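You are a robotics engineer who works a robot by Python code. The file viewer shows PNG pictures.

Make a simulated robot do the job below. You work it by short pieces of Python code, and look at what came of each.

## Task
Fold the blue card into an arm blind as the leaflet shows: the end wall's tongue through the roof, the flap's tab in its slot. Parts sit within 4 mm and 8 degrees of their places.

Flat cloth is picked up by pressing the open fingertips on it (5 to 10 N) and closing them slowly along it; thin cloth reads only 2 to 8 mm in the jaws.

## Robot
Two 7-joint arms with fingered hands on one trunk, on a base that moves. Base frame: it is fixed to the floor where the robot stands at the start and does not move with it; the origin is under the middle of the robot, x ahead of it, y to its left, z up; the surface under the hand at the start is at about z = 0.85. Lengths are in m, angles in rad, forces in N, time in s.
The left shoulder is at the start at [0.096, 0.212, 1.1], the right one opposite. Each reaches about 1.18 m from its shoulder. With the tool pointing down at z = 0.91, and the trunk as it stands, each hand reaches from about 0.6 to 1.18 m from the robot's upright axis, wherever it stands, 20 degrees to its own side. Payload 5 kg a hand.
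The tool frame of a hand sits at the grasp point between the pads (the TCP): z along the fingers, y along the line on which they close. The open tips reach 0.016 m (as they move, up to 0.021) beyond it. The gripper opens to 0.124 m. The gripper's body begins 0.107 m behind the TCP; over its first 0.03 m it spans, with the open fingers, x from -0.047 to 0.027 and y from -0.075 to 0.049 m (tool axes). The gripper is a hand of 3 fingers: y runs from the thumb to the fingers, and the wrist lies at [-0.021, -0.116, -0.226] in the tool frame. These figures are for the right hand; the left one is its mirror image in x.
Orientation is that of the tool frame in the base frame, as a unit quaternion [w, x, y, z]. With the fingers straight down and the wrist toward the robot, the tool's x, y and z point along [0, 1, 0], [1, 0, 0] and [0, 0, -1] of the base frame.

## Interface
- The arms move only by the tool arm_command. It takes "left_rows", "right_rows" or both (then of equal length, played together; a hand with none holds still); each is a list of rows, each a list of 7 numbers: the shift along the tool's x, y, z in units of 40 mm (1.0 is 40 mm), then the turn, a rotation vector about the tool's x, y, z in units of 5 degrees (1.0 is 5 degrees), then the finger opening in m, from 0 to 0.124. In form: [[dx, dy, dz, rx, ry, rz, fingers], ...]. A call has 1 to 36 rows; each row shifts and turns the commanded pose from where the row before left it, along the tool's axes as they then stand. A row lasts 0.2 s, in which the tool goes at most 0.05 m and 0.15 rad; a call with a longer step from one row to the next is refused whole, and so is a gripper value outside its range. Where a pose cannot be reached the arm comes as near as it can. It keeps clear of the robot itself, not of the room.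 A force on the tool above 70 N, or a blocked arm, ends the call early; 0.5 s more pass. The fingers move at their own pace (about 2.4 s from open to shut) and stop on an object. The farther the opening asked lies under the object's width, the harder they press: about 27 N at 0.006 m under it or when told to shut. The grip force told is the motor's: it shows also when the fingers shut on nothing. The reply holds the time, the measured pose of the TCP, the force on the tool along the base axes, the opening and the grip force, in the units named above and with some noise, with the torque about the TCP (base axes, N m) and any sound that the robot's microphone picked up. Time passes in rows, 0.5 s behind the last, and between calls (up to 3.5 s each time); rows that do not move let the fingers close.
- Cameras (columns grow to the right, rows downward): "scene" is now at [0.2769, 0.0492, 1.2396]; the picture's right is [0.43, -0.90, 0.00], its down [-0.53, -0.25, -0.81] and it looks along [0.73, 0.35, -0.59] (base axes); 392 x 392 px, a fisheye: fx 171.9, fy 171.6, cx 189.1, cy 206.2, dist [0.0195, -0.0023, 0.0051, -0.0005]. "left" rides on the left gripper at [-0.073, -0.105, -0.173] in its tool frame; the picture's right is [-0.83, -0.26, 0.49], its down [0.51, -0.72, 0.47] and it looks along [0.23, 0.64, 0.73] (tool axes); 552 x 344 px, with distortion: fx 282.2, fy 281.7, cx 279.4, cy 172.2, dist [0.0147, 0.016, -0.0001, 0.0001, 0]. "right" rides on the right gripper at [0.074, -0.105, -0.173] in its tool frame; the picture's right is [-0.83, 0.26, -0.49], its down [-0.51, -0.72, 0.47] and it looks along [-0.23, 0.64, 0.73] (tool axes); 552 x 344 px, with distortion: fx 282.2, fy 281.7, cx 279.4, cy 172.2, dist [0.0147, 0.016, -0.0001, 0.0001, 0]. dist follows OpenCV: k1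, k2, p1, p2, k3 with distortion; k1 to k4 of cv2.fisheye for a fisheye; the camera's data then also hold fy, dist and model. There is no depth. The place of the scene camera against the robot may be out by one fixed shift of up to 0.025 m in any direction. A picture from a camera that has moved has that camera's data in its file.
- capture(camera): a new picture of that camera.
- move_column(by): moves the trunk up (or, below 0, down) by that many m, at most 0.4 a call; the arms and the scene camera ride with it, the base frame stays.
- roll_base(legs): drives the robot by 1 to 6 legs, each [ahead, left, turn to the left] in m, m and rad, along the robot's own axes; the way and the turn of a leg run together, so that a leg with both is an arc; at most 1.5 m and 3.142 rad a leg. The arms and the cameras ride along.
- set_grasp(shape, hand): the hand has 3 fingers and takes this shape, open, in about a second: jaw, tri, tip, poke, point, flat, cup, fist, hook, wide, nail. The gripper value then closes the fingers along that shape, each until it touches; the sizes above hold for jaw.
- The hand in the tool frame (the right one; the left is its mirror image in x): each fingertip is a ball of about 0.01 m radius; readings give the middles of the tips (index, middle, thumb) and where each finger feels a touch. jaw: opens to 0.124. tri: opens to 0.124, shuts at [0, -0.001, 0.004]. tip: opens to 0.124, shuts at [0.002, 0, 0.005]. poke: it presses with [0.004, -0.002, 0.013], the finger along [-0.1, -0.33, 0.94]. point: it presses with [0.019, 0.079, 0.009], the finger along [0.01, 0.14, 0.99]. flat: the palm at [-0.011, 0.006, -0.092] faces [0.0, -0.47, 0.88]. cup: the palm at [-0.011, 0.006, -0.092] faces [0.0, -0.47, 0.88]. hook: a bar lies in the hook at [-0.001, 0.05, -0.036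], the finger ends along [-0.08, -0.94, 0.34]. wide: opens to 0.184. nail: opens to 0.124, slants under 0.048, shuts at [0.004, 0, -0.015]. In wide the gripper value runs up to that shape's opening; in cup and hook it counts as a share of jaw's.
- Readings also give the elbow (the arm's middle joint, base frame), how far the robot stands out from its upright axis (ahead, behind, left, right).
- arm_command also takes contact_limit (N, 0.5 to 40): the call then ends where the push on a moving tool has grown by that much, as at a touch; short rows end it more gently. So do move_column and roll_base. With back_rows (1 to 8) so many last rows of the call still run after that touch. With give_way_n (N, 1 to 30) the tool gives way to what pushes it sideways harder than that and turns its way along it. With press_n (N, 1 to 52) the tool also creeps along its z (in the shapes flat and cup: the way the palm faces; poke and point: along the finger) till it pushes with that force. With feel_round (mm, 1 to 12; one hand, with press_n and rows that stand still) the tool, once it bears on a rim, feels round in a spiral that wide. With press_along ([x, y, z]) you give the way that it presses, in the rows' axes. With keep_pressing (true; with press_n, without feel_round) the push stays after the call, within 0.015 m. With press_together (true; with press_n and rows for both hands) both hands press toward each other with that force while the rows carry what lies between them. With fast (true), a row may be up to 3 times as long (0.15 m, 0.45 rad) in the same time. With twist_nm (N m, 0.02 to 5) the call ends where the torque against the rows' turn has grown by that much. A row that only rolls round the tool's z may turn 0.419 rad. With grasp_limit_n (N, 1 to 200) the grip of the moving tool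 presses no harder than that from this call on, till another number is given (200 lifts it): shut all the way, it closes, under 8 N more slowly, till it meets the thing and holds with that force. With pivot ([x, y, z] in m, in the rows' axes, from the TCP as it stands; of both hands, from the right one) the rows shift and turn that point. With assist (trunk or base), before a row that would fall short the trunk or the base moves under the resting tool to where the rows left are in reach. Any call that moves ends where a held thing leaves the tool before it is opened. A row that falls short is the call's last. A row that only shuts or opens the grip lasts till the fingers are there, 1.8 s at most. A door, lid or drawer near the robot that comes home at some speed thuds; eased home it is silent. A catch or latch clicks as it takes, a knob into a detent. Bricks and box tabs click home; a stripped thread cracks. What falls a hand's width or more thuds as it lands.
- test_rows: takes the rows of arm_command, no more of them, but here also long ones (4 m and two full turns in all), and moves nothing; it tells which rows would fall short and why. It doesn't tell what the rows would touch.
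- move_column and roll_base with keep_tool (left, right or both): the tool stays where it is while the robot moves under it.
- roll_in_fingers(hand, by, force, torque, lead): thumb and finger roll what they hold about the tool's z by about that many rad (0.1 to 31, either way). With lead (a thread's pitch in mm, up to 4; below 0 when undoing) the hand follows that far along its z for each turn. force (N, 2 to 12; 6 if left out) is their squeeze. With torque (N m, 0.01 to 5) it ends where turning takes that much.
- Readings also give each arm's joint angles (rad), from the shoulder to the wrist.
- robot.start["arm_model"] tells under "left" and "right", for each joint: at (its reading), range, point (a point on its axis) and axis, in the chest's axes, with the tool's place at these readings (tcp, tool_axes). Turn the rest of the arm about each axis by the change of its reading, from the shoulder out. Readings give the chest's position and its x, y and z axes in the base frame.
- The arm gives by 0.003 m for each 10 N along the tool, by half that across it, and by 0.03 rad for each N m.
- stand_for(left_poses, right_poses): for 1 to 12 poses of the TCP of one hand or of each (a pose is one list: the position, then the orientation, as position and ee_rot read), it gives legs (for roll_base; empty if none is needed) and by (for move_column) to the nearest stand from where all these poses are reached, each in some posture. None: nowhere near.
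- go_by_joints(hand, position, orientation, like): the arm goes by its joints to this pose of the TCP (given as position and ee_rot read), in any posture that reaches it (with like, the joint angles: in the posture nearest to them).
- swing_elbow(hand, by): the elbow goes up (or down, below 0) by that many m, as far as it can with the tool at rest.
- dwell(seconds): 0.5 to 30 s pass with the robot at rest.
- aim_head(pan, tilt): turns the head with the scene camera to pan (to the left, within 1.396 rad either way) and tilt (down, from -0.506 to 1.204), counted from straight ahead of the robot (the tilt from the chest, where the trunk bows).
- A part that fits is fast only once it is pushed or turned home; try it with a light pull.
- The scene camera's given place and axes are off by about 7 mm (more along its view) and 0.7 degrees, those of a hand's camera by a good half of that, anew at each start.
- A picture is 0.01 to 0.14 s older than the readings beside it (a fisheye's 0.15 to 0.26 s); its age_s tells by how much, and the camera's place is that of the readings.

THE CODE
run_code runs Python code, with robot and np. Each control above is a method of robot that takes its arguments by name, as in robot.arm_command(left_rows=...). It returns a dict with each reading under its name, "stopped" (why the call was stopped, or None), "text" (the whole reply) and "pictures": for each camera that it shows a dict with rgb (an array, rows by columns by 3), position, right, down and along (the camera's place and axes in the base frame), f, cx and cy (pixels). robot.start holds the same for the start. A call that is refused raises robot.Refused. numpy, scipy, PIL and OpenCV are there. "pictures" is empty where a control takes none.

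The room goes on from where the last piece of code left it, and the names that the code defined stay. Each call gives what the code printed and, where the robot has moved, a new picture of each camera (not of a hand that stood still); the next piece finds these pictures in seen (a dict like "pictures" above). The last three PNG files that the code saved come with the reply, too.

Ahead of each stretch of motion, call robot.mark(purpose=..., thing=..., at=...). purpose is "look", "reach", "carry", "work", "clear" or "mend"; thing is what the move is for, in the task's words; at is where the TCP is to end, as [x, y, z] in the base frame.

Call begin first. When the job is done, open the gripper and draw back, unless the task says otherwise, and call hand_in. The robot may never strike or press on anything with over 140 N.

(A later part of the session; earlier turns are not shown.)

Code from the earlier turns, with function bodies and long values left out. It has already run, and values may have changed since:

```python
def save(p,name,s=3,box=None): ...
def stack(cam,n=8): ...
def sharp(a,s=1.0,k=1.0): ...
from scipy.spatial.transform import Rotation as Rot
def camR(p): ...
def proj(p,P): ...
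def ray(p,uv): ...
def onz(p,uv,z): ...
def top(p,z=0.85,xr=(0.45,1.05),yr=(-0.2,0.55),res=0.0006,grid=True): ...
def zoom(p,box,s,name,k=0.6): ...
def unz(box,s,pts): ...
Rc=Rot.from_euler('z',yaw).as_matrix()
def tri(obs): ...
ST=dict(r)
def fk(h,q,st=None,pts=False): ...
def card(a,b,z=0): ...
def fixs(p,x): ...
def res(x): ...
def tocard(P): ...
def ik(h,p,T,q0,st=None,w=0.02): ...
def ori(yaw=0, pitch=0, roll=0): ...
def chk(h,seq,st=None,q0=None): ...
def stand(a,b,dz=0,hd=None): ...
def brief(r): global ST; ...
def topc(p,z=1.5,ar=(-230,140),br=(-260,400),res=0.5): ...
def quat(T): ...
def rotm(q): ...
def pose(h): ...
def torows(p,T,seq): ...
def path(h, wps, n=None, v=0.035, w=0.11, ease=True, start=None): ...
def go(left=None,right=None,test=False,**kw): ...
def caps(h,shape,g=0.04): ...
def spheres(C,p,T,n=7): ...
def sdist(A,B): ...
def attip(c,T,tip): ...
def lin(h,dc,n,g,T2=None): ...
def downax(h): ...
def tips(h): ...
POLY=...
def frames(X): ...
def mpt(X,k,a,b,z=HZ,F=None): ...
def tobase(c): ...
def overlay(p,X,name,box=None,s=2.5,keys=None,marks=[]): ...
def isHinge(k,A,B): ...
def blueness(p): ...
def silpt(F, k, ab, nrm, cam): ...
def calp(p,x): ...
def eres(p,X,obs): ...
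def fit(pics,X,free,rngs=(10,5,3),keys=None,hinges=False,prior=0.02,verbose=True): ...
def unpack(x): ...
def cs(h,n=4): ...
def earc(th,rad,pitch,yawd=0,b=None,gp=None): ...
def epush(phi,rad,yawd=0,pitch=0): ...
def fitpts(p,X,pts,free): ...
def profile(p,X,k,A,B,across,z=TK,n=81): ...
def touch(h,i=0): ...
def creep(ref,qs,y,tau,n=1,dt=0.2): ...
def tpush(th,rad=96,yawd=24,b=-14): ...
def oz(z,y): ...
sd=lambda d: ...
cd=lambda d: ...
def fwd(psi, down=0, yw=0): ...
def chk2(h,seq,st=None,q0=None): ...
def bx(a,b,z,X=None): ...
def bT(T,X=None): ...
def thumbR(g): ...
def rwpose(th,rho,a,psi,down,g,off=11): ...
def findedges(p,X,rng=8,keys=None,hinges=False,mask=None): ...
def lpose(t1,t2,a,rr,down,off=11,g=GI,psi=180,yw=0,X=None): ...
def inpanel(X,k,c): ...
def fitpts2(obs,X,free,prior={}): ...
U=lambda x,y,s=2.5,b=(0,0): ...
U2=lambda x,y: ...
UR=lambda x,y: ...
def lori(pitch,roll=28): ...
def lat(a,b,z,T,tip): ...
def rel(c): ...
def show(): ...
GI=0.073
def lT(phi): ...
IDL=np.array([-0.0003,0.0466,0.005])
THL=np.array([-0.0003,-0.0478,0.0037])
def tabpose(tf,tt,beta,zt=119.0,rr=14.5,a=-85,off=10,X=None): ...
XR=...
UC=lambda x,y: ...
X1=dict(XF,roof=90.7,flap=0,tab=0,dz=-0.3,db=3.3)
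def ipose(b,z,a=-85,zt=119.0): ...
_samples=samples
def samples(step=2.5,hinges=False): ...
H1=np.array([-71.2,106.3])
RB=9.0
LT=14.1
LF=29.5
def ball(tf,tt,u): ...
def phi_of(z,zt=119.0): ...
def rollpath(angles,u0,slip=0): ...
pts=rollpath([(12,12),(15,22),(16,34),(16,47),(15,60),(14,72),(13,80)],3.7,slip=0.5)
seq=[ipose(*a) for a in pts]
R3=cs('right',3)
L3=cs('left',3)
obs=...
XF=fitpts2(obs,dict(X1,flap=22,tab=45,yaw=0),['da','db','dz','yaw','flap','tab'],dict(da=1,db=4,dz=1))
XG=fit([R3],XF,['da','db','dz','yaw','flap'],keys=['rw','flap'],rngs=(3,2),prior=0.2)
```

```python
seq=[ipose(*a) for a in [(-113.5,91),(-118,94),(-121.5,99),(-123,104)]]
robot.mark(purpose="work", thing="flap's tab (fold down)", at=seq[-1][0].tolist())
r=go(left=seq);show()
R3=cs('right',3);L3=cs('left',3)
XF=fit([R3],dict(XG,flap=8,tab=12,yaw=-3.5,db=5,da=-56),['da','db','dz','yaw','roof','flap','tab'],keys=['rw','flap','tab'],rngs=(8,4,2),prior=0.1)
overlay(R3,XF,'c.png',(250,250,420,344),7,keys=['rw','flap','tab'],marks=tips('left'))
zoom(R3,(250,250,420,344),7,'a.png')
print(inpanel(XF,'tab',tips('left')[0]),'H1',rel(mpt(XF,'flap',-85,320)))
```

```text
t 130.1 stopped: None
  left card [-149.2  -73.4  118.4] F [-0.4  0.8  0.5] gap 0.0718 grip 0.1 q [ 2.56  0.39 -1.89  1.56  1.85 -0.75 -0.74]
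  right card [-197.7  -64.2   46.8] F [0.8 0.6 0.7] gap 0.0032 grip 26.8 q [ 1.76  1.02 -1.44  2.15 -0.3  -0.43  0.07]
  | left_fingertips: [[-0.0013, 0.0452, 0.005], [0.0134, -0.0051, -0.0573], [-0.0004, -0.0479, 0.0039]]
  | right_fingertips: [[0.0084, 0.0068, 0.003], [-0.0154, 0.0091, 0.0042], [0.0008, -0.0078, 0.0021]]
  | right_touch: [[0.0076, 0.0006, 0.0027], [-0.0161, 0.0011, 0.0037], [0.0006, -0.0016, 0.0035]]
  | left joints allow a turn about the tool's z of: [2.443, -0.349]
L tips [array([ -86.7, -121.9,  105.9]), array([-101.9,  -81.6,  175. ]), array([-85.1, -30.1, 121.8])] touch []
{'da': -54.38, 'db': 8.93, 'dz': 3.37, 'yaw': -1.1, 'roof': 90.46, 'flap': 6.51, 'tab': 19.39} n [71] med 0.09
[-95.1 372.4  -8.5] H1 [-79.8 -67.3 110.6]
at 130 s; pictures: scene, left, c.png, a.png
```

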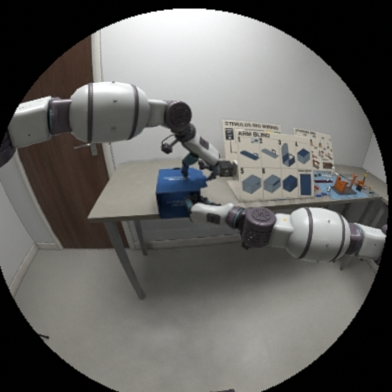

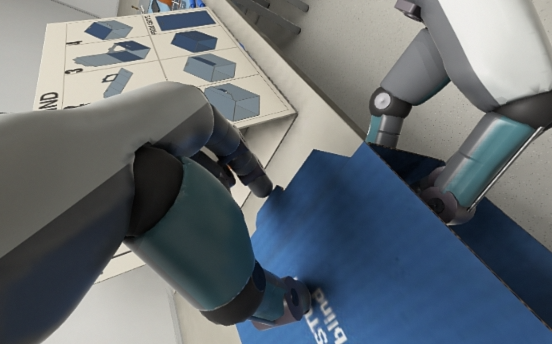

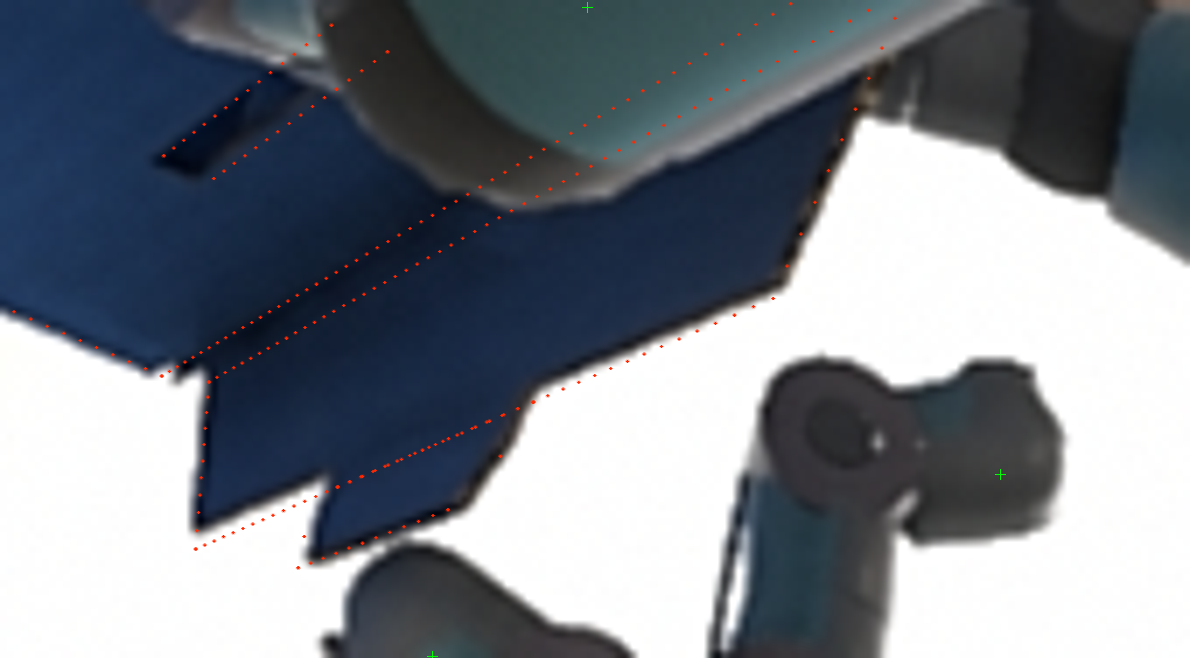

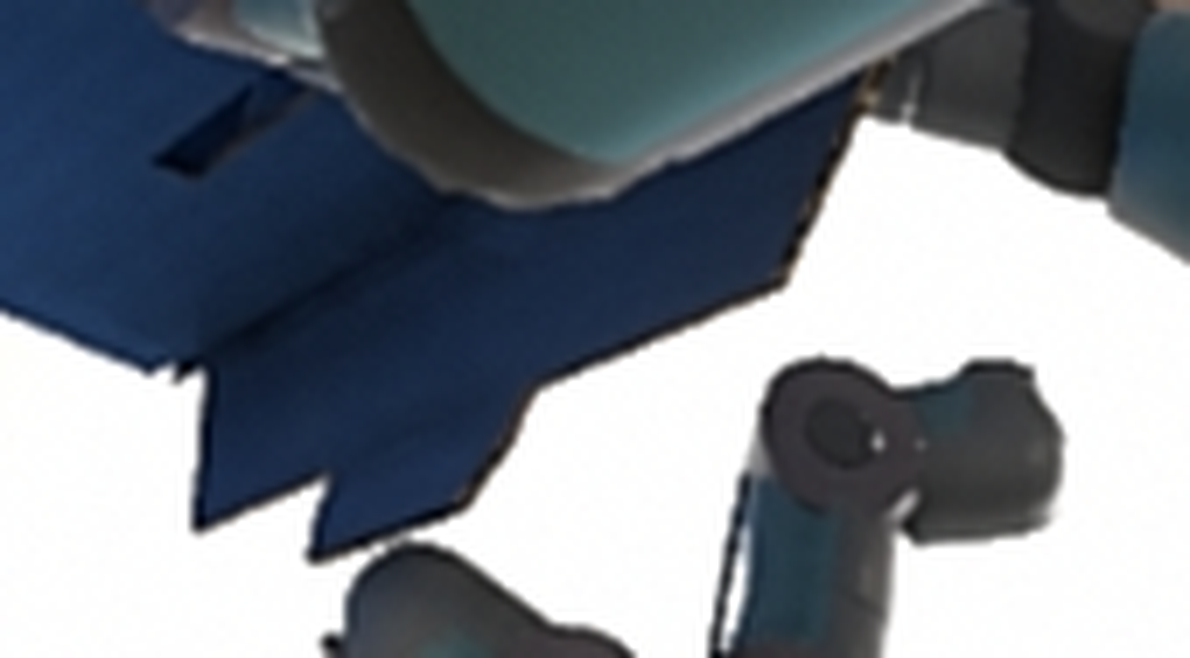

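```python
import inspect
print(X1); print(XF)
show()
pR=cs('right',6); pL=cs('left',6)
pS=stack('scene',6)
save(pR['rgb'],'R.png') if False else None
```

```text
{'da': -55.65241512633658, 'db': 3.3, 'dz': -0.3, 'yaw': -4.492904778659502, 'pitch': 0.09658671345269568, 'roll': -0.6196102272291251, 'end': 90.4, 'rw': 89.7290549055032, 'lw': 89.38329912741342, 'roof': 90.7, 'flap': 0, 'tab': 0}
{'da': -54.37732142420681, 'db': 8.927678780641916, 'dz': 3.367797211118541, 'yaw': -1.1033754088106296, 'pitch': 0.09658671345269568, 'roll': -0.6196102272291251, 'end': 90.4, 'rw': 89.7290549055032, 'lw': 89.38329912741342, 'roof': 90.4614157251957, 'flap': 6.511467829972482, 'tab': 19.389298225037713}
L tips [array([ -86.7, -121.9,  105.9]), array([-101.9,  -81.6,  175. ]), array([-85.1, -30.1, 121.8])] touch []
at 130 s; pictures: none, as the robot has not moved
```

```python
print(POLY); print(H1,LF,LT,RB,IDL,THL)
zoom(pR,(0,0,552,344),2,'R.png'); zoom(pL,(0,0,552,344),2,'L.png'); zoom(pS,(80,120,330,340),4,'S.png')
```

```text
{'floor': [[(-182, -70), (-2, -70), (-2, 70), (-182, 70)]], 'end': [[(-2, 68.3), (101, 68.3), (101, 15), (108, 15), (112, 11.5), (112, -11.5), (108, -15), (101, -15), (101, -68.3), (-2, -68.3)], [(9.5, 48), (58, 48), (82.3, 28), (82.3, -28), (58, -48), (9.5, -48)]], 'rw': [[(12, -70), (12, -172.5), (-182, -172.5), (-182, -70)], [(-60.5, -138.5), (-60.5, -146.5), (-110, -146.5), (-110, -138.5)]], 'lw': [[(12, 70), (12, 175.5), (-182, 175.5), (-182, 70)]], 'roof': [[(12, 175.5), (12, 320), (-182, 320), (-182, 175.5)], [(0.6, 228.5), (0.6, 264.5), (-4.6, 264.5), (-4.6, 228.5)]], 'flap': [[(-1, 320), (-18, 349.5), (-152, 349.5), (-169, 320)]], 'tab': [[(-61.5, 349.5), (-61.5, 357.5), (-67, 363.6), (-103, 363.6), (-108.5, 357.5), (-108.5, 349.5)]]}
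[-71.2 106.3] 29.5 14.1 9.0 [-0.0003  0.0466  0.005 ] [-0.0003 -0.0478  0.0037]
at 130 s; pictures: R.png, L.png, S.png
```

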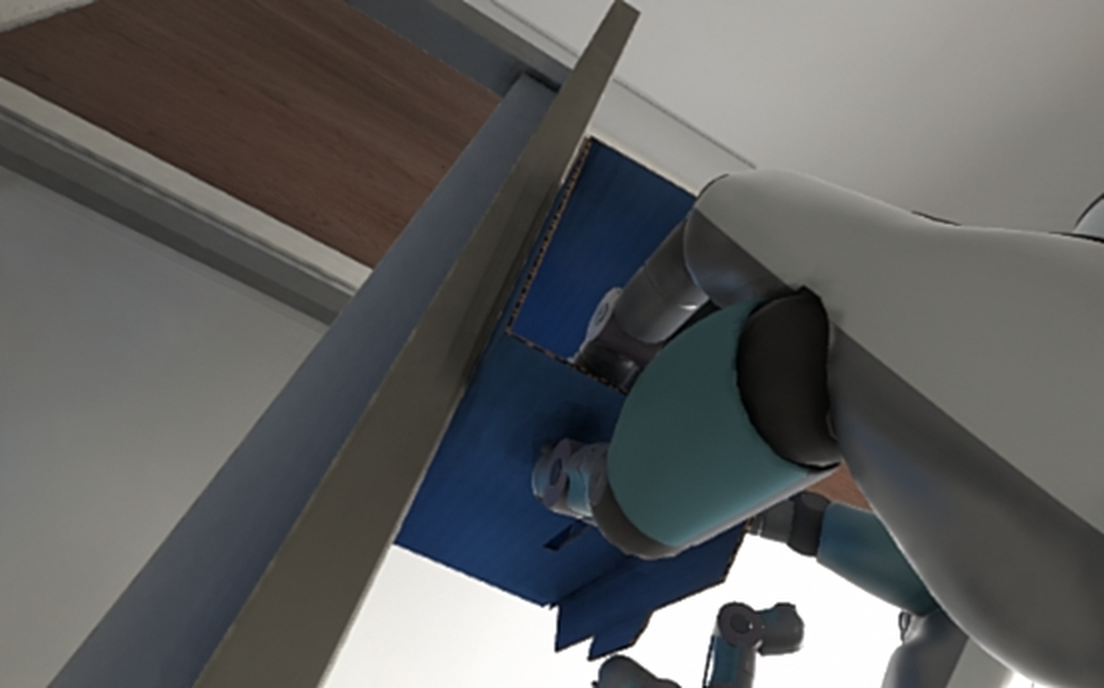

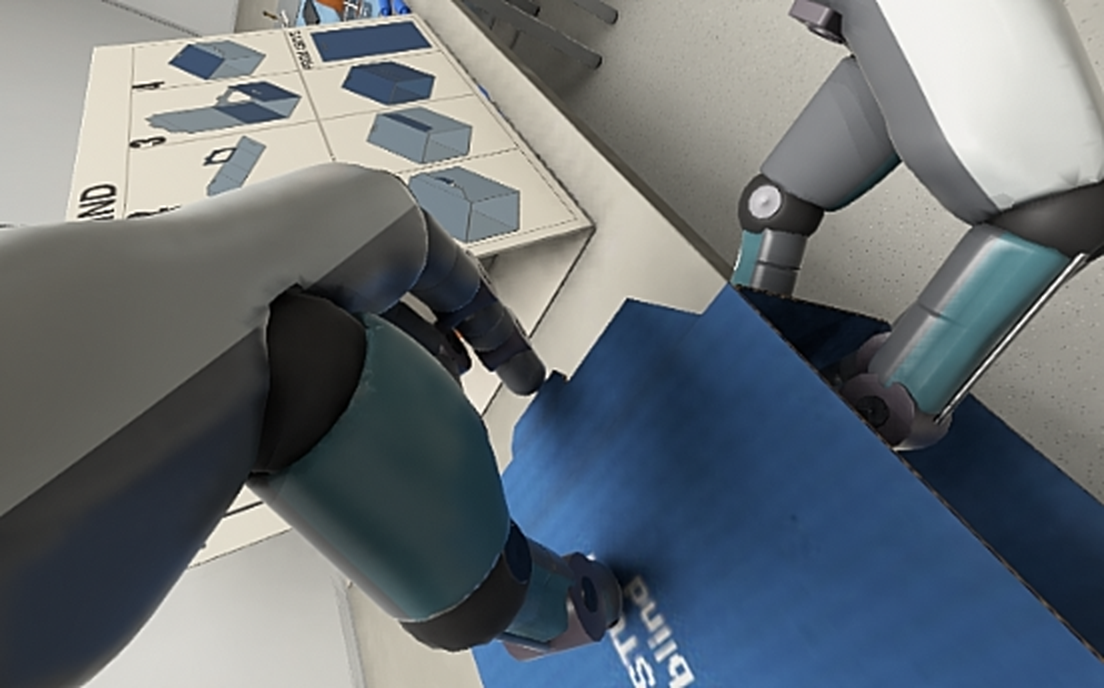

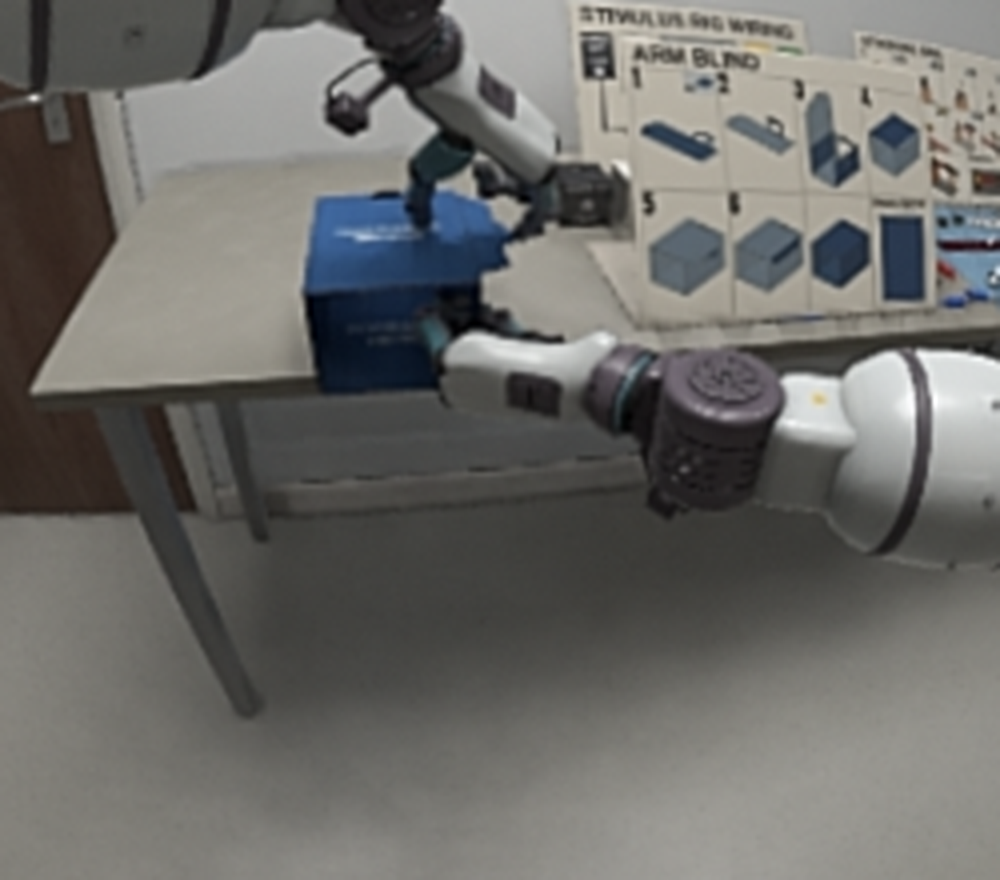

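```python
zoom(pR,(250,250,420,344),7,'R.png')
Y=dict(XF,dz=0.0,flap=9,tab=13,roof=89.5)
overlay(pR,Y,'Ro.png',(180,130,420,344),5,keys=['rw','flap','tab'])
print(pR['position'],tocard(pR['position']),rel(tocard(pR['position'])))
```

```text
[ 0.34166579 -0.07139297  0.83824256] [-370.99066261 -181.28810514  -11.757437  ] [-300.2 -201.5  -13.1]
at 130 s; pictures: R.png, Ro.png
```

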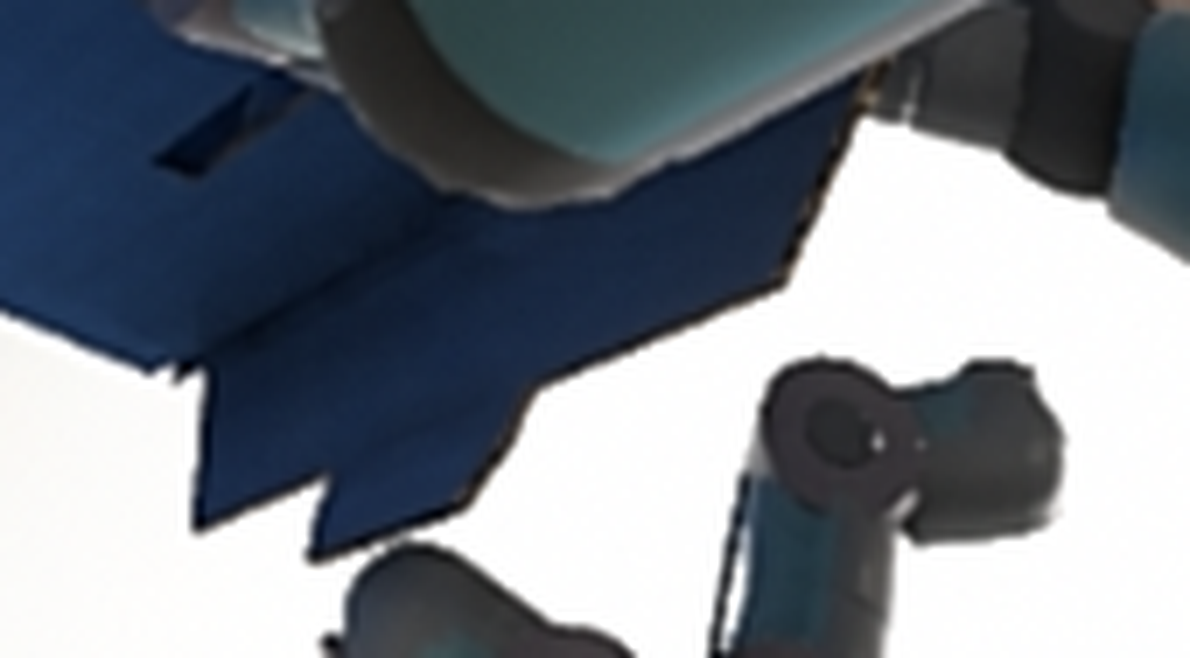

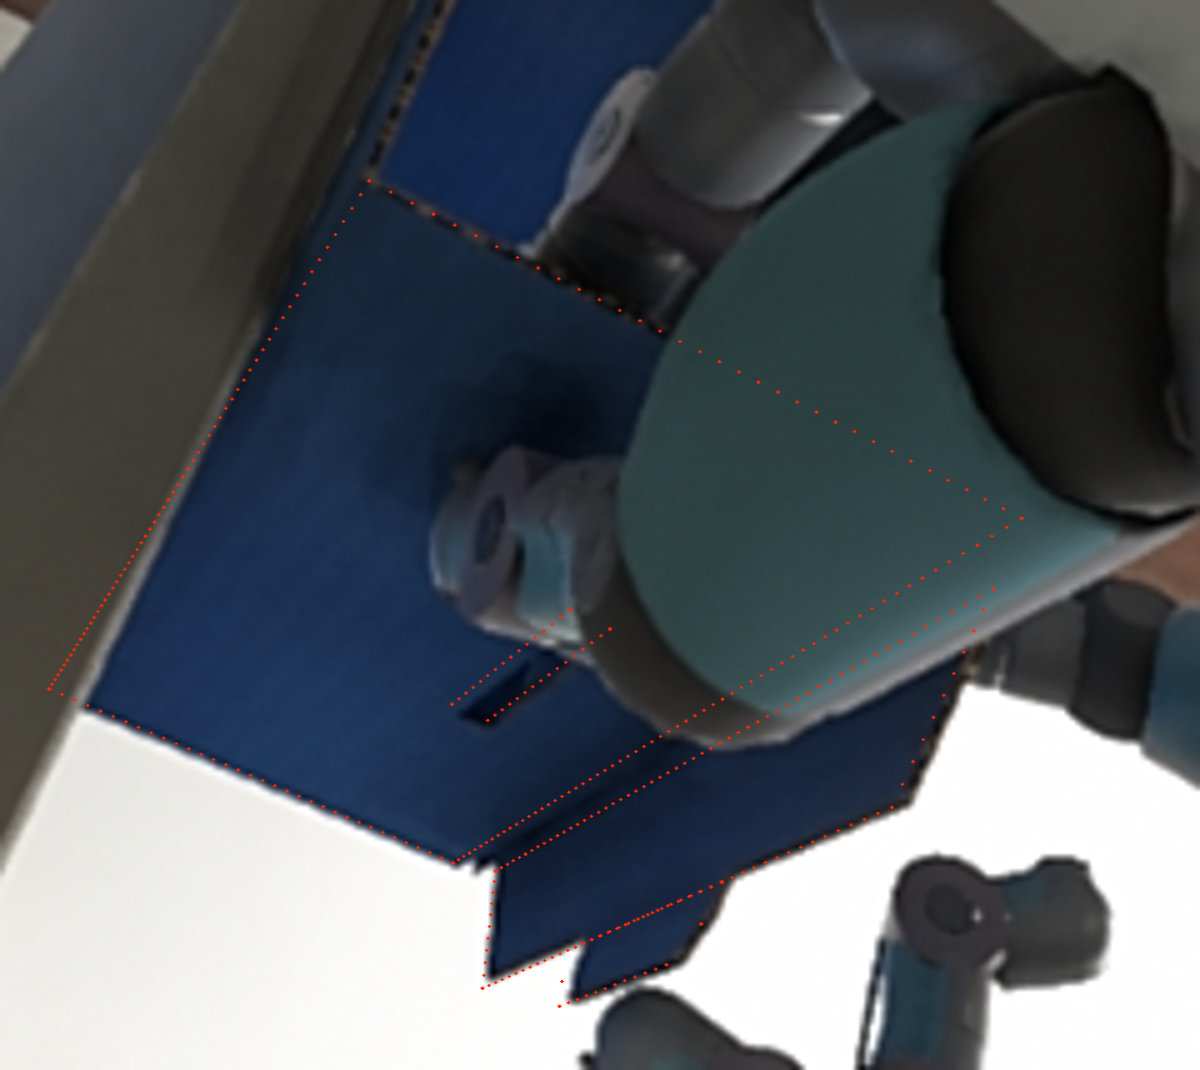

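```python
print(ST['left'] if 'left' in ST else ST.keys())
Y=dict(XF,dz=0.0,flap=9,tab=13,roof=89.5)
Y=fit([pR],Y,['da','db','yaw','roof','flap','tab'],rngs=(4,3,2),keys=['rw','flap','tab'])
X2=dict(Y)
for nm,m in [('H1',('flap',-85,320)),('H2',('flap',-85,349.5)),('tip',('tab',-85,363.6)),('tip near',('tab',-103,363.6)),('tip far',('tab',-67,363.6)),('walltop',('rw',-85,-172.5))]:
    print(nm,rel(mpt(X2,*m)))
H1=np.array([-66.8,106.5])
def design(tts,b0=45,tf0=9,tt0=13,emax=35,bt=-24.0,N0=4.0,cy=1/0.85,cz=0.35,kt=1.2,g0=None):
    out=[];ph=6.;ph0=None;u0=RB*np.radians(b0);g0=tf0+tt0
    for tt in tts:
        et=min(tt-tt0,emax);tf=tf0;u=u0
        for _ in range(40):
            be=np.degrees(max(u,0)/RB);r=LT+min(u,0)
            ratio=1+LF/r*cd(tt+be)/cd(be);tf=tf0+ratio*et/3.6
            g=tf+tt;P=kt*et/(r*cd(be));d=np.array([sd(g+be),-cd(g+be)])
            c=ball(tf,tt,u);ey=np.array([cd(ph),sd(ph)]);ez=np.array([sd(ph),-cd(ph)])
            C=cy*np.outer(ey,ey)+cz*np.outer(ez,ez)
            Ai=c+C@(P*d);th=np.array([bt-RB*np.radians(ph-(ph0 or ph)),115.5])
            Q=np.array([-P*d[0],-max(N0,1.8*P*d[1]+2.5)]);At=th+C@Q
            ph=np.degrees(np.arctan2(*(At-Ai)[::-1]));F=(94.4-np.linalg.norm(At-Ai))/2/cy
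            u=0.5*u+0.5*(u0-RB*np.radians((g-g0)-(ph-(ph0 or ph))))
        ph0=ph0 or ph
        out.append(dict(tt=tt,tf=tf,u=u,c=c,mid=(Ai+At)/2,ph=ph,F=F,P=P*d))
        print('tt %3d tf %4.1f u %4.1f ball'%(tt,tf,u),np.round(c,1),'P',np.round(P*d,1),'mid',np.round((Ai+At)/2,1),'phi %.1f F %.1f'%(ph,F))
    return out
D=design([13,20,30,40,50,65,80,95,110])
```

```text
dict_keys(['stopped', 'text', 'time_s', 'left_position', 'left_ee_rot', 'left_force', 'left_wrist_torque', 'left_finger_gap', 'left_gripper_force', 'left_shape', 'left_fingertips', 'left_joint angles', 'left_elbow', 'right_position', 'right_ee_rot', 'right_force', 'right_wrist_torque', 'right_finger_gap', 'right_gripper_force', 'right_shape', 'right_fingertips', 'right_joint angles', 'right_elbow', 'trunk travel left (down, up)', 'robot x, y, heading', 'stands out', 'chest position', 'chest axes', 'head pan, tilt', 'pictures', "left joints allow a turn about the tool's z of", "right joints allow a turn about the tool's z of", 'left_mean force', 'left_still pressing with', 'left_touch', 'right_mean force', 'right_touch', 'stopped in row 8 (right hand)', 'stopped in row 4 (right hand)', 'stopped in row 8 (left hand)', 'stopped in row 4 (left hand)'])
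{'da': -55.02, 'db': 8.54, 'yaw': -1.03, 'roof': 89.22, 'flap': 8.09, 'tab': 19.36} n [74] med 0.09
H1 [-80.4 -67.6 110.4]
H2 [-78.6 -96.9 106.9]
tip [ -77.8 -109.5  100.7]
tip near [ -95.8 -110.6  100.7]
tip far [ -59.9 -108.4  100.7]
walltop [-80.5 -64.8 103.9]
tt  13 tf  9.0 u  7.1 ball [-117.7  101. ] P [ 0. -0.] mid [-71.1 107.5] phi 7.9 F 0.1
tt  20 tf 13.7 u  5.8 ball [-116.2   95.5] P [ 0.7 -0.2] mid [-70.7 104.7] phi 11.6 F 1.3
tt  30 tf 19.9 u  4.0 ball [-113.1   88.6] P [ 1.6 -0.4] mid [-69.7 101.1] phi 16.5 F 3.1
tt  40 tf 25.9 u  2.3 ball [-108.9   82.6] P [ 2.3 -0.4] mid [-68.1  98.1] phi 21.3 F 5.1
tt  50 tf 30.8 u  0.6 ball [-104.3   78.5] P [ 3.  -0.3] mid [-66.2  95.9] phi 25.3 F 7.1
tt  65 tf 28.2 u -1.4 ball [-102.1   79.3] P [3.3 0.2] mid [-65.   96.4] phi 25.5 F 8.5
tt  80 tf 23.3 u -3.2 ball [-101.1   81.9] P [3.8 0.9] mid [-64.3  97.9] phi 23.8 F 9.8
tt  95 tf 16.0 u -5.0 ball [-101.2   86.3] P [4.3 1.6] mid [-64.1 100. ] phi 20.3 F 11.1
tt 110 tf  5.8 u -6.5 ball [-101.9   92.4] P [5.  2.4] mid [-64. 103.] phi 15.2 F 12.1
at 130 s; pictures: none, as the robot has not moved
```

```python
print('gap',ST['left_finger_gap'],ST['left_gripper_force'],ST['left_force'])
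def hp(mid,ph,gap,a=-86):
    T=lT(ph);return (bx(a,mid[0],mid[1])-T@((IDL+THL)/2),T,gap)
def lstate():
    p,T=pose('left');m=rel(tocard(p+T@((IDL+THL)/2)));y=Rot.from_euler('z',X1['yaw'],degrees=True).as_matrix().T@Rc.T@T[:,1]
    print('t',ST['time_s'],'mid',m,'phi %.1f'%np.degrees(np.arctan2(-y[2],-y[1])),'gap',ST['left_finger_gap'],'grip',ST['left_gripper_force'],'F',np.round(Rc.T@np.array(ST['left_force']),1),'tips tool',np.round(np.array([T.T@(tobase(c)-p) for c in tips('left')])[[0,2]]*1000,1).tolist());show()
lstate()
w=[ipose(-118.6,106.5,a=-86,zt=121),ipose(-118.0,100.3,a=-86,zt=113)]
robot.mark(purpose='reach',thing="flap's tab",at=list(map(float,w[-1][0])))
r=go(left=path('left',w,n=5),grasp_limit_n=2)
lstate()
pR=cs('right',3);zoom(pR,(250,250,420,344),7,'R.png')
```

```text
gap 0.0718 0.1 [-0.2, 0.9, 0.5]
t 130.1 mid [-85.5 -76.8 114. ] phi 8.4 gap 0.0718 grip 0.1 F [-0.4  0.8  0.5] tips tool [[-1.3, 45.2, 5.0], [-0.4, -47.9, 3.9]]
L tips [array([ -86.7, -121.9,  105.9]), array([-101.9,  -81.6,  175. ]), array([-85.1, -30.1, 121.8])] touch []
t 131.6 stopped: None
  left card [-150.6  -67.2  114.1] F [-1.2 -3.3  8.8] gap 0.073 grip 0.1 q [ 2.57  0.41 -1.9   1.58  1.85 -0.72 -0.73]
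  right card [-198.   -64.2   46.4] F [ 1.4  2.4 -2.8] gap 0.0032 grip 27.1 q [ 1.77  1.02 -1.44  2.15 -0.3  -0.43  0.07]
  | left_fingertips: [[0.0001, 0.0459, 0.0044], [0.0134, -0.0051, -0.0573], [0.0018, -0.0465, 0.004]]
  | left_touch: [-, -, [-0.0015, -0.0539, 0.0162]]
  | right_fingertips: [[0.0078, 0.0076, 0.0034], [-0.0154, 0.0091, 0.0042], [0.0008, -0.0078, 0.0021]]
  | right_touch: [[0.0074, 0.001, 0.0026], [-0.0165, 0.0009, 0.0035], [0.0015, -0.0015, 0.0034]]
  | left joints allow a turn about the tool's z of: [2.618, -0.349]
t 131.6 mid [-87.3 -70.8 109.8] phi 7.3 gap 0.073 grip 0.1 F [-1.2 -3.3  8.8] tips tool [[0.1, 45.9, 4.4], [1.8, -46.5, 4.0]]
L tips [array([ -87.3, -116.9,  103.6]), array([-104.3,  -74.5,  170.7]), array([-85.1, -25.5, 117.4])] touch [None, None, array([-82.3, -16.5, 106.2])]
at 132 s; pictures: scene, left, R.png
```

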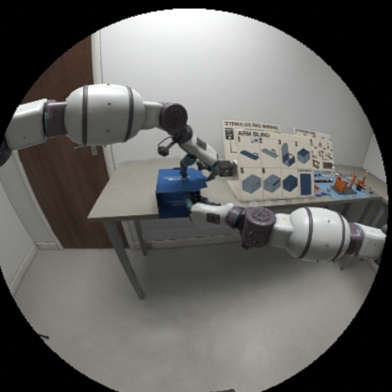

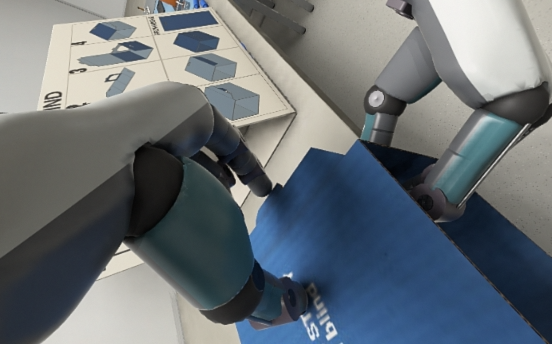

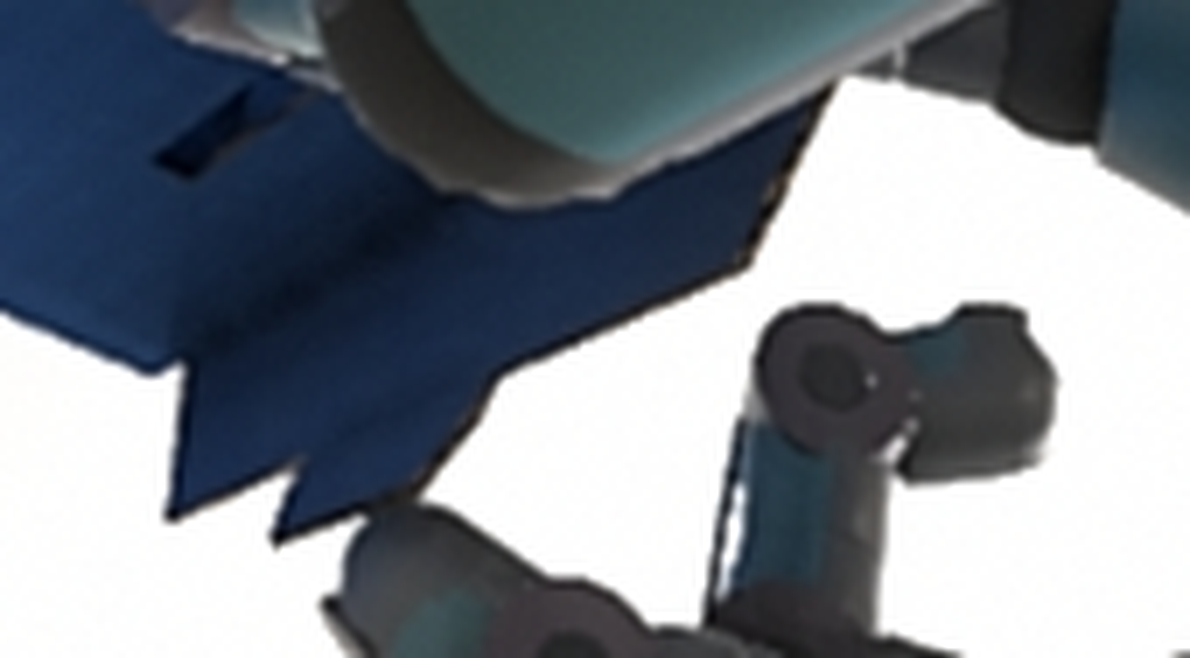

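```python
def rep(X):
    for nm,m in [('H1',('flap',-90,320)),('H2',('flap',-90,349.5)),('tip',('tab',-90,363.6)),('walltop',('rw',-90,-172.5))]:
        print(nm,rel(mpt(X,*m)),end='; ')
    print()
Y=fit([pR],dict(X2,roof=91),['da','db','yaw','roof','flap','tab'],rngs=(4,3,2),keys=['rw','flap','tab']);rep(Y);X3=Y
overlay(pR,Y,'Ro.png',(250,250,420,344),7,keys=['rw','flap','tab'],marks=[tips('left')[0]])
```

```text
{'da': -55.62, 'db': 8.26, 'yaw': -1.05, 'roof': 90.83, 'flap': 8.63, 'tab': 20.55} n [70] med 0.07
H1 [-85.9 -68.3 106.3]; H2 [-84.2 -97.4 101.8]; tip [ -83.5 -109.7   94.9]; walltop [-86.1 -65.4 103.9];
at 132 s; pictures: Ro.png
```

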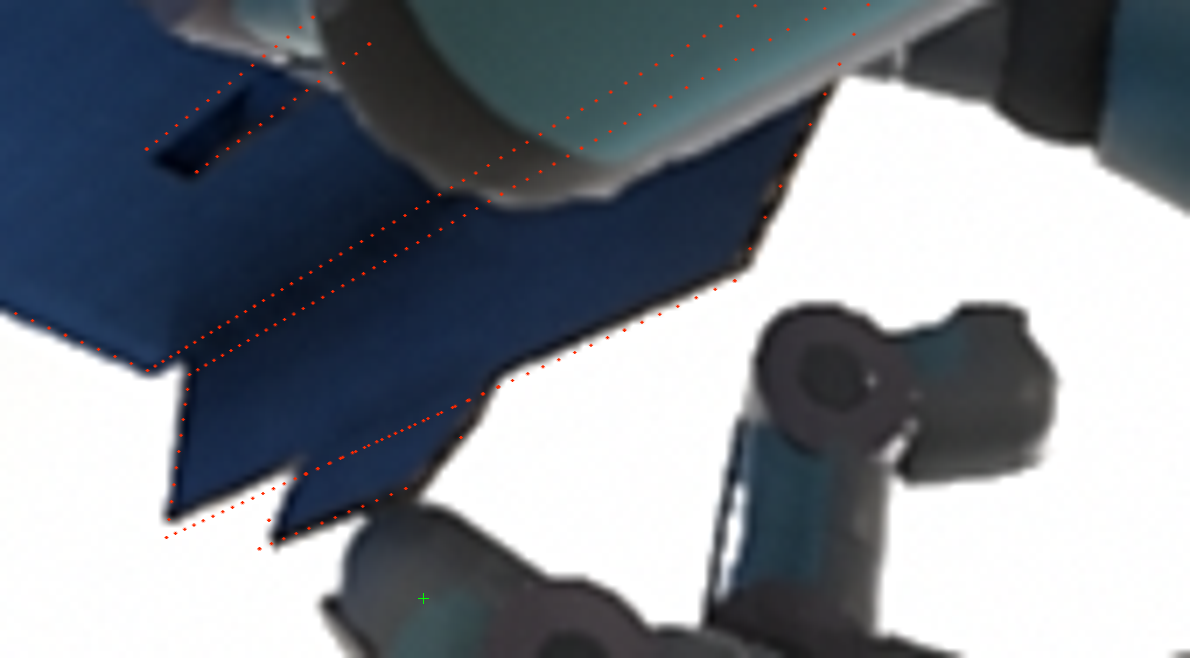

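```python
zoom(pR,(265,295,335,344),16,'R.png')
obs=[(pR,('flap',-18,349.5,0.5),UC(168,521)),(pR,('flap',-152,349.5,0),UC(750,266)),(pR,('flap',-61.5,349.5,0.5),UC(300,462)),(pR,('flap',-108.5,349.5,0),UC(500,375)),(pR,('tab',-67,363.6,0.5),UC(275,546)),(pR,('tab',-103,363.6,0),UC(420,493)),(pR,('flap',-1,320,2),UC(187,362)),(pR,('rw',12,-172.5,0),UC(152,374))]
Y=fitpts2(obs,X3,['da','db','yaw','roof','flap','tab'],prior={'da':1,'db':1,'yaw':0.5,'roof':0.3});rep(Y)
```

```text
{'da': -57.16, 'db': 9.05, 'yaw': -1.1, 'roof': 90.91, 'flap': 10.88, 'tab': 10.35} [-0.2  0.8 -1.2 -0.1  0.9 -0.1  0.5 -0.1 -0.6  0.4  0.4 -0.3  0.2  0.2
 -0.2 -0.6 -0.8  0.4 -0.1  0.1]
H1 [-87.6 -67.6 106.1]; H2 [-85.9 -96.5 100.4]; tip [ -85.1 -109.6   95.2]; walltop [-87.8 -64.7 103.9];
at 132 s; pictures: R.png
```

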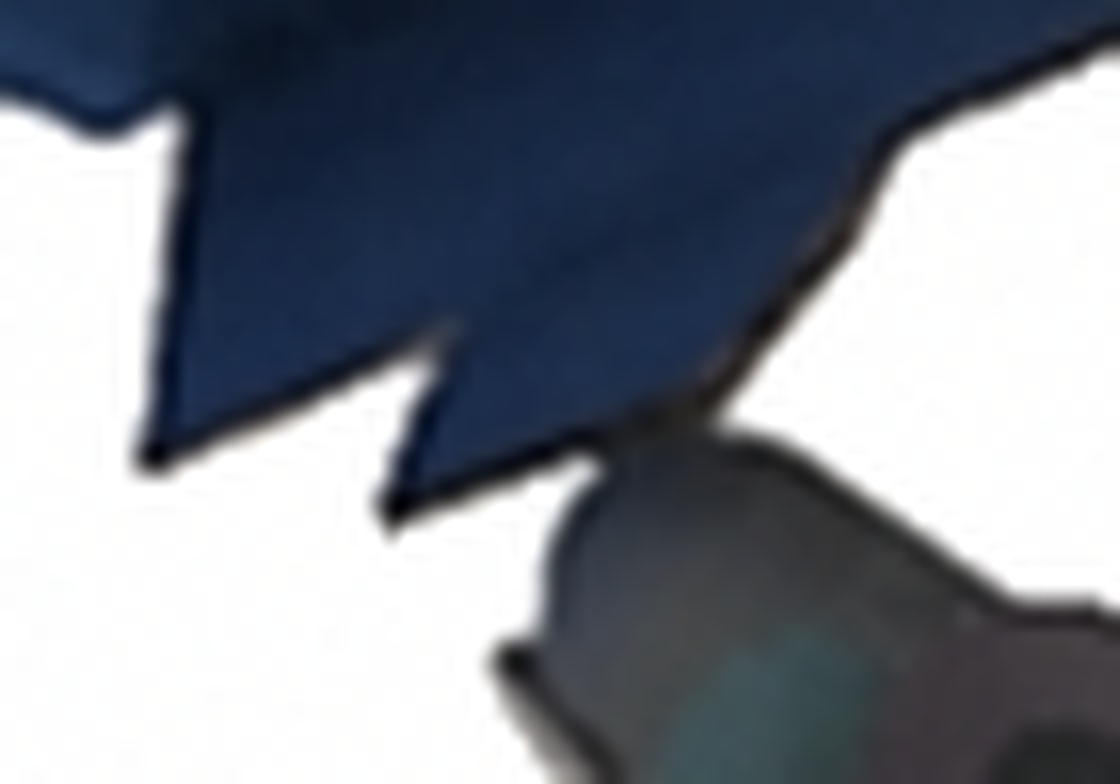

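```python
H1=np.array([-67.6,106.1]);RB=9.5
D=design([11,20,30,40,50,65,80,95,110],b0=47,tf0=11,tt0=11,bt=-26.5,cz=0.1)
w=[hp((-73.0,109.4),8.4,GI,a=-87),hp((-72.9,107.8),10.3,GI,a=-87)]
robot.mark(purpose='work',thing="flap's tab",at=list(map(float,w[-1][0])))
seq=path('left',w,n=3);seq+=[(seq[-1][0],seq[-1][1],0.064)]*3
r=go(left=seq,grasp_limit_n=3)
lstate()
pR=cs('right',2);zoom(pR,(250,250,420,344),7,'R.png')
```

```text
tt  11 tf 11.0 u  7.8 ball [-118.9   99.5] P [ 0. -0.] mid [-73.  107.3] phi 9.6 F 0.6
tt  20 tf 17.1 u  6.1 ball [-116.8   92.4] P [ 0.9 -0.3] mid [-72.6 103.6] phi 14.3 F 2.2
tt  30 tf 23.2 u  4.2 ball [-113.3   85.7] P [ 1.8 -0.4] mid [-71.4 100.1] phi 19.2 F 4.0
tt  40 tf 29.2 u  2.3 ball [-108.7   80. ] P [ 2.5 -0.3] mid [-69.6  97.1] phi 23.9 F 6.0
tt  50 tf 32.8 u  0.6 ball [-104.7   76.8] P [ 3.  -0.2] mid [-68.   95.5] phi 27.1 F 7.7
tt  65 tf 30.3 u -1.4 ball [-102.4   77.6] P [3.3 0.3] mid [-66.7  96. ] phi 27.4 F 9.1
tt  80 tf 25.3 u -3.3 ball [-101.5   80.3] P [3.8 1. ] mid [-66.1  97.4] phi 25.8 F 10.5
tt  95 tf 17.9 u -5.1 ball [-101.8   84.7] P [4.3 1.8] mid [-66.   99.6] phi 22.6 F 11.8
tt 110 tf  7.5 u -6.7 ball [-102.7   90.8] P [5.  2.6] mid [-66.  102.7] phi 17.8 F 12.9
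t 133.2 stopped: None
  left card [-150.5  -70.2  113.1] F [-2.9 -0.6  9.7] gap 0.0721 grip 2.8 q [ 2.58  0.39 -1.91  1.57  1.84 -0.74 -0.72]
  right card [-198.9  -64.7   47.7] F [ 2.3  0.7 -4.6] gap 0.0027 grip 27.1 q [ 1.77  1.02 -1.44  2.15 -0.3  -0.43  0.07]
  | left_mean force: [-2.17, -0.19, 8.54]
  | left_fingertips: [[-0.0003, 0.0441, 0.0051], [0.0132, -0.003, -0.0625], [0.0023, -0.0461, 0.0029]]
  | left_touch: [[-0.0029, 0.0395, 0.0117], -, [-0.0011, -0.052, 0.0147]]
  | right_mean force: [1.42, 0.81, -3.49]
  | right_fingertips: [[0.0068, 0.007, 0.0031], [-0.0154, 0.0091, 0.0042], [0.0008, -0.0078, 0.0021]]
  | right_touch: [[0.0075, 0.0006, 0.0028], [-0.0153, 0.0008, 0.0031], [0.0009, -0.0014, 0.0037]]
  | left joints allow a turn about the tool's z of: [2.443, -0.349]
t 133.2 mid [-87.  -73.6 108.8] phi 9.3 gap 0.0721 grip 2.8 F [-2.9 -0.6  9.7] tips tool [[-0.3, 44.1, 5.1], [2.3, -46.1, 2.9]]
L tips [array([ -86.8, -117.5,  100.4]), array([-106.3,  -82.4,  173.7]), array([-85.2, -29.2, 119.1])] touch [array([ -86. , -111.8,   94.3]), None, array([-82.7, -21.3, 108.3])]
at 133 s; pictures: scene, R.png
```

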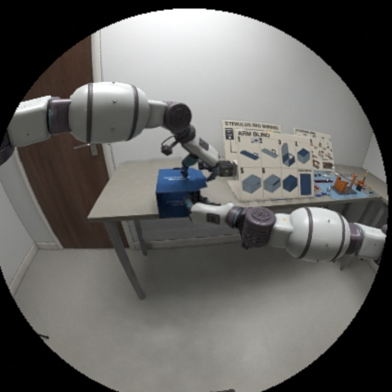

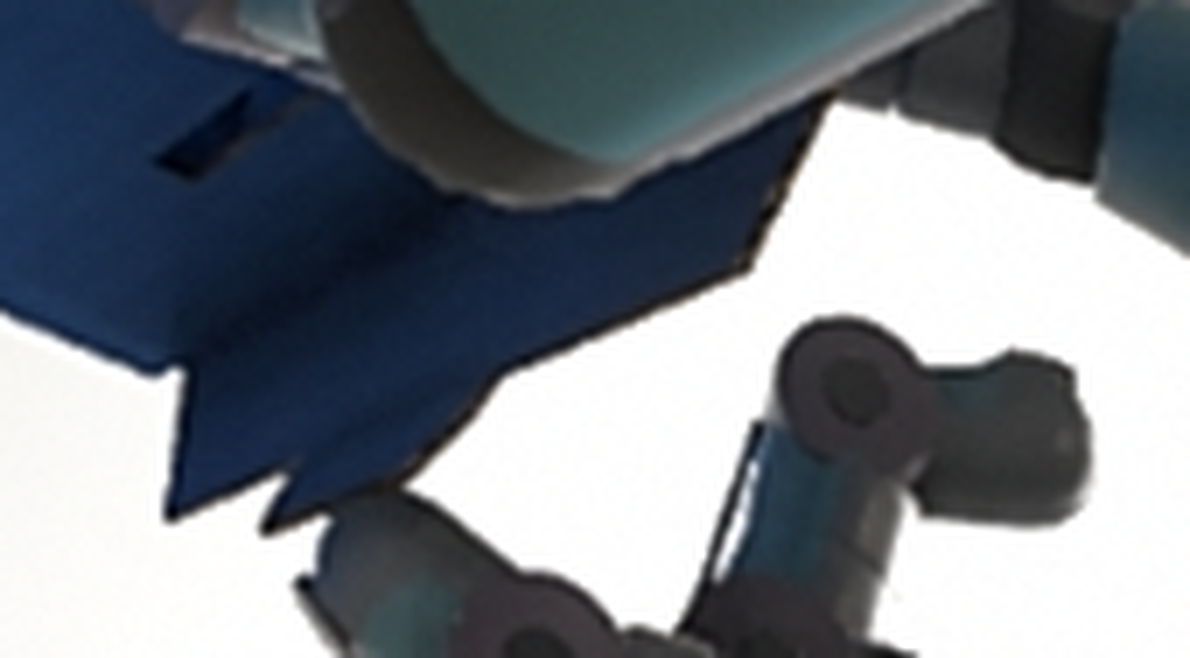

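```python
X4=dict(Y)
def ff(pts,X,p=None,free=('da','db','roof','flap','tab'),prior={'da':1,'db':1,'roof':0.3},ov=True):
    p=p or pR
    M=dict(ff=('flap',-18,349.5,0.5),fn=('flap',-152,349.5,0),rf=('flap',-61.5,349.5,0.5),rn=('flap',-108.5,349.5,0),tf=('tab',-67,363.6,0.5),tn=('tab',-103,363.6,0),hf=('flap',-1,320,2),wf=('rw',12,-172.5,0),sf=('tab',-61.5,357.5,0.5),sn=('tab',-108.5,357.5,0))
    Z=fitpts2([(p,M[k],UC(*v)) for k,v in pts.items()],X,list(free),prior);rep(Z)
    c=tips('left')[0];q=inpanel(Z,'tab',c);print('ball in tab: a',q[0],'r %.1f'%(q[1]-349.5),'off %.1f'%(1-q[2]),'beta %.0f'%np.degrees(np.arctan2(q[1]-363.6,-q[2])),'dist %.1f'%np.hypot(max(q[1]-363.6,0),q[2]))
    if ov: overlay(p,Z,'Ro.png',(250,250,420,344),7,keys=['rw','flap','tab'],marks=[c])
    return Z
Y=ff(dict(ff=(170,521),fn=(750,268),rn=(502,377),tf=(263,535),tn=(400,485),hf=(187,368),wf=(155,378)),X4)
```

```text
{'da': -57.66, 'db': 8.45, 'roof': 90.99, 'flap': 11.17, 'tab': 19.32} [-0.4  1.2 -0.8  0.1  0.4  0.  -0.7  0.4  1.2 -0.8  0.4 -0.3 -0.3 -0.7
 -0.2 -0.3  0.1]
H1 [-88.1 -68.3 105.9]; H2 [-86.3 -97.1 100. ]; tip [ -85.6 -109.2   92.8]; walltop [-88.2 -65.4 103.9]; 
ball in tab: a -91.6 r 17.2 off 10.8 beta 18 dist 10.3
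at 133 s; pictures: Ro.png
```

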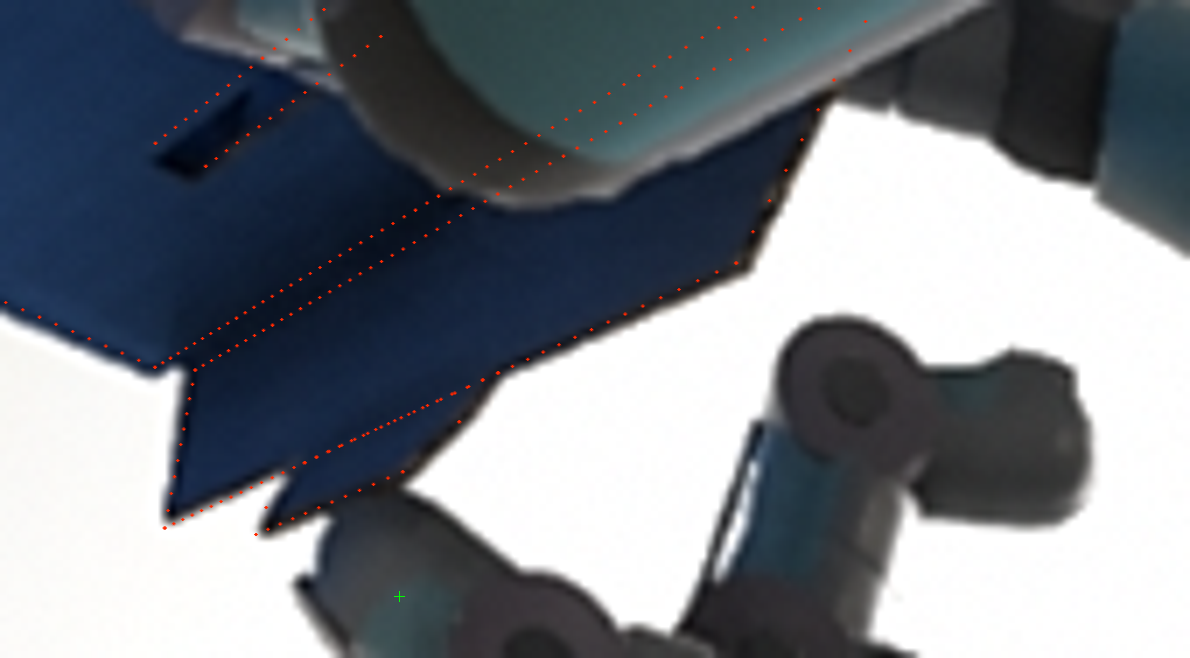

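```python
def design(tts,u0,g0,ph0,tf0=11,tt0=11,emax=35,gx=15,bt=-29.0,zt=None,N0=6.0,cy=1/0.85,cz=0.1,kt=1.2,W=93.6,RB=10.0):
    out=[];ph=ph0
    for tt in tts:
        et=min(tt-tt0,emax);tf=tf0;u=u0
        for _ in range(60):
            be=np.degrees(max(u,0)/RB)+gx;r=LT+min(u,0)
            ratio=1+LF/r*cd(tt+be)/cd(be);tf=tf0+ratio*et/3.6
            g=tf+tt;P=kt*et/(r*cd(be));d=np.array([sd(g+be),-cd(g+be)])
            globals()['RB']=RB;c=ball(tf,tt,u);ey=np.array([cd(ph),sd(ph)]);ez=np.array([sd(ph),-cd(ph)])
            C=cy*np.outer(ey,ey)+cz*np.outer(ez,ez)
            Ai=c+C@(P*d);th=np.array([bt-11*np.radians(ph-ph0),107.3+max(9.7,12.2*cd(ph)-7.4*sd(ph))])
            Q=np.array([-P*d[0],-max(N0,1.8*P*d[1]+2.5)]);At=th+C@Q
            ph=np.degrees(np.arctan2(*(At-Ai)[::-1]));F=(W-np.linalg.norm(At-Ai))/2/cy
            u=0.5*u+0.5*(u0-RB*np.radians((g-g0)-(ph-ph0)))
        out.append(dict(tt=tt,tf=tf,u=u,c=c,mid=(Ai+At)/2,ph=ph,F=F,P=P*d))
        print('tt %3d tf %4.1f u %4.1f ball'%(tt,tf,u),np.round(c,1),'P',np.round(P*d,1),'mid',np.round((Ai+At)/2,1),'phi %.1f F %.1f'%(ph,F))
    return out
H1=np.array([-68.3,105.9])
D=design([19,30,40,50,65,80,95,110],3.2,30.5,9.3)
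```

```text
tt  19 tf 16.7 u  3.0 ball [-116.6   96. ] P [ 0.7 -0.3] mid [-74.  106.2] phi 13.5 F 3.2
tt  30 tf 23.9 u  0.8 ball [-112.9   88.4] P [ 1.6 -0.5] mid [-73. 102.] phi 18.9 F 5.3
tt  40 tf 30.0 u -1.2 ball [-108.6   82.8] P [ 2.8 -0.2] mid [-71.4  99. ] phi 23.8 F 7.7
tt  50 tf 31.9 u -2.8 ball [-105.8   80.7] P [3.8 0.5] mid [-70.2  98. ] phi 26.1 F 9.8
tt  65 tf 26.2 u -4.8 ball [-105.6   83.3] P [4.5 1.3] mid [-69.7  99.5] phi 24.4 F 10.9
tt  80 tf 17.3 u -6.5 ball [-106.4   88.2] P [5.3 2.2] mid [-69.5 102.1] phi 20.7 F 12.0
tt  95 tf  4.5 u -7.8 ball [-107.5   95.6] P [6.3 2.9] mid [-69.5 106. ] phi 15.1 F 13.1
tt 110 tf -11.2 u -8.8 ball [-107.3  104.6] P [7.4 3.3] mid [-68.6 111.1] phi 9.1 F 14.3
at 133 s; pictures: none, as the robot has not moved
```

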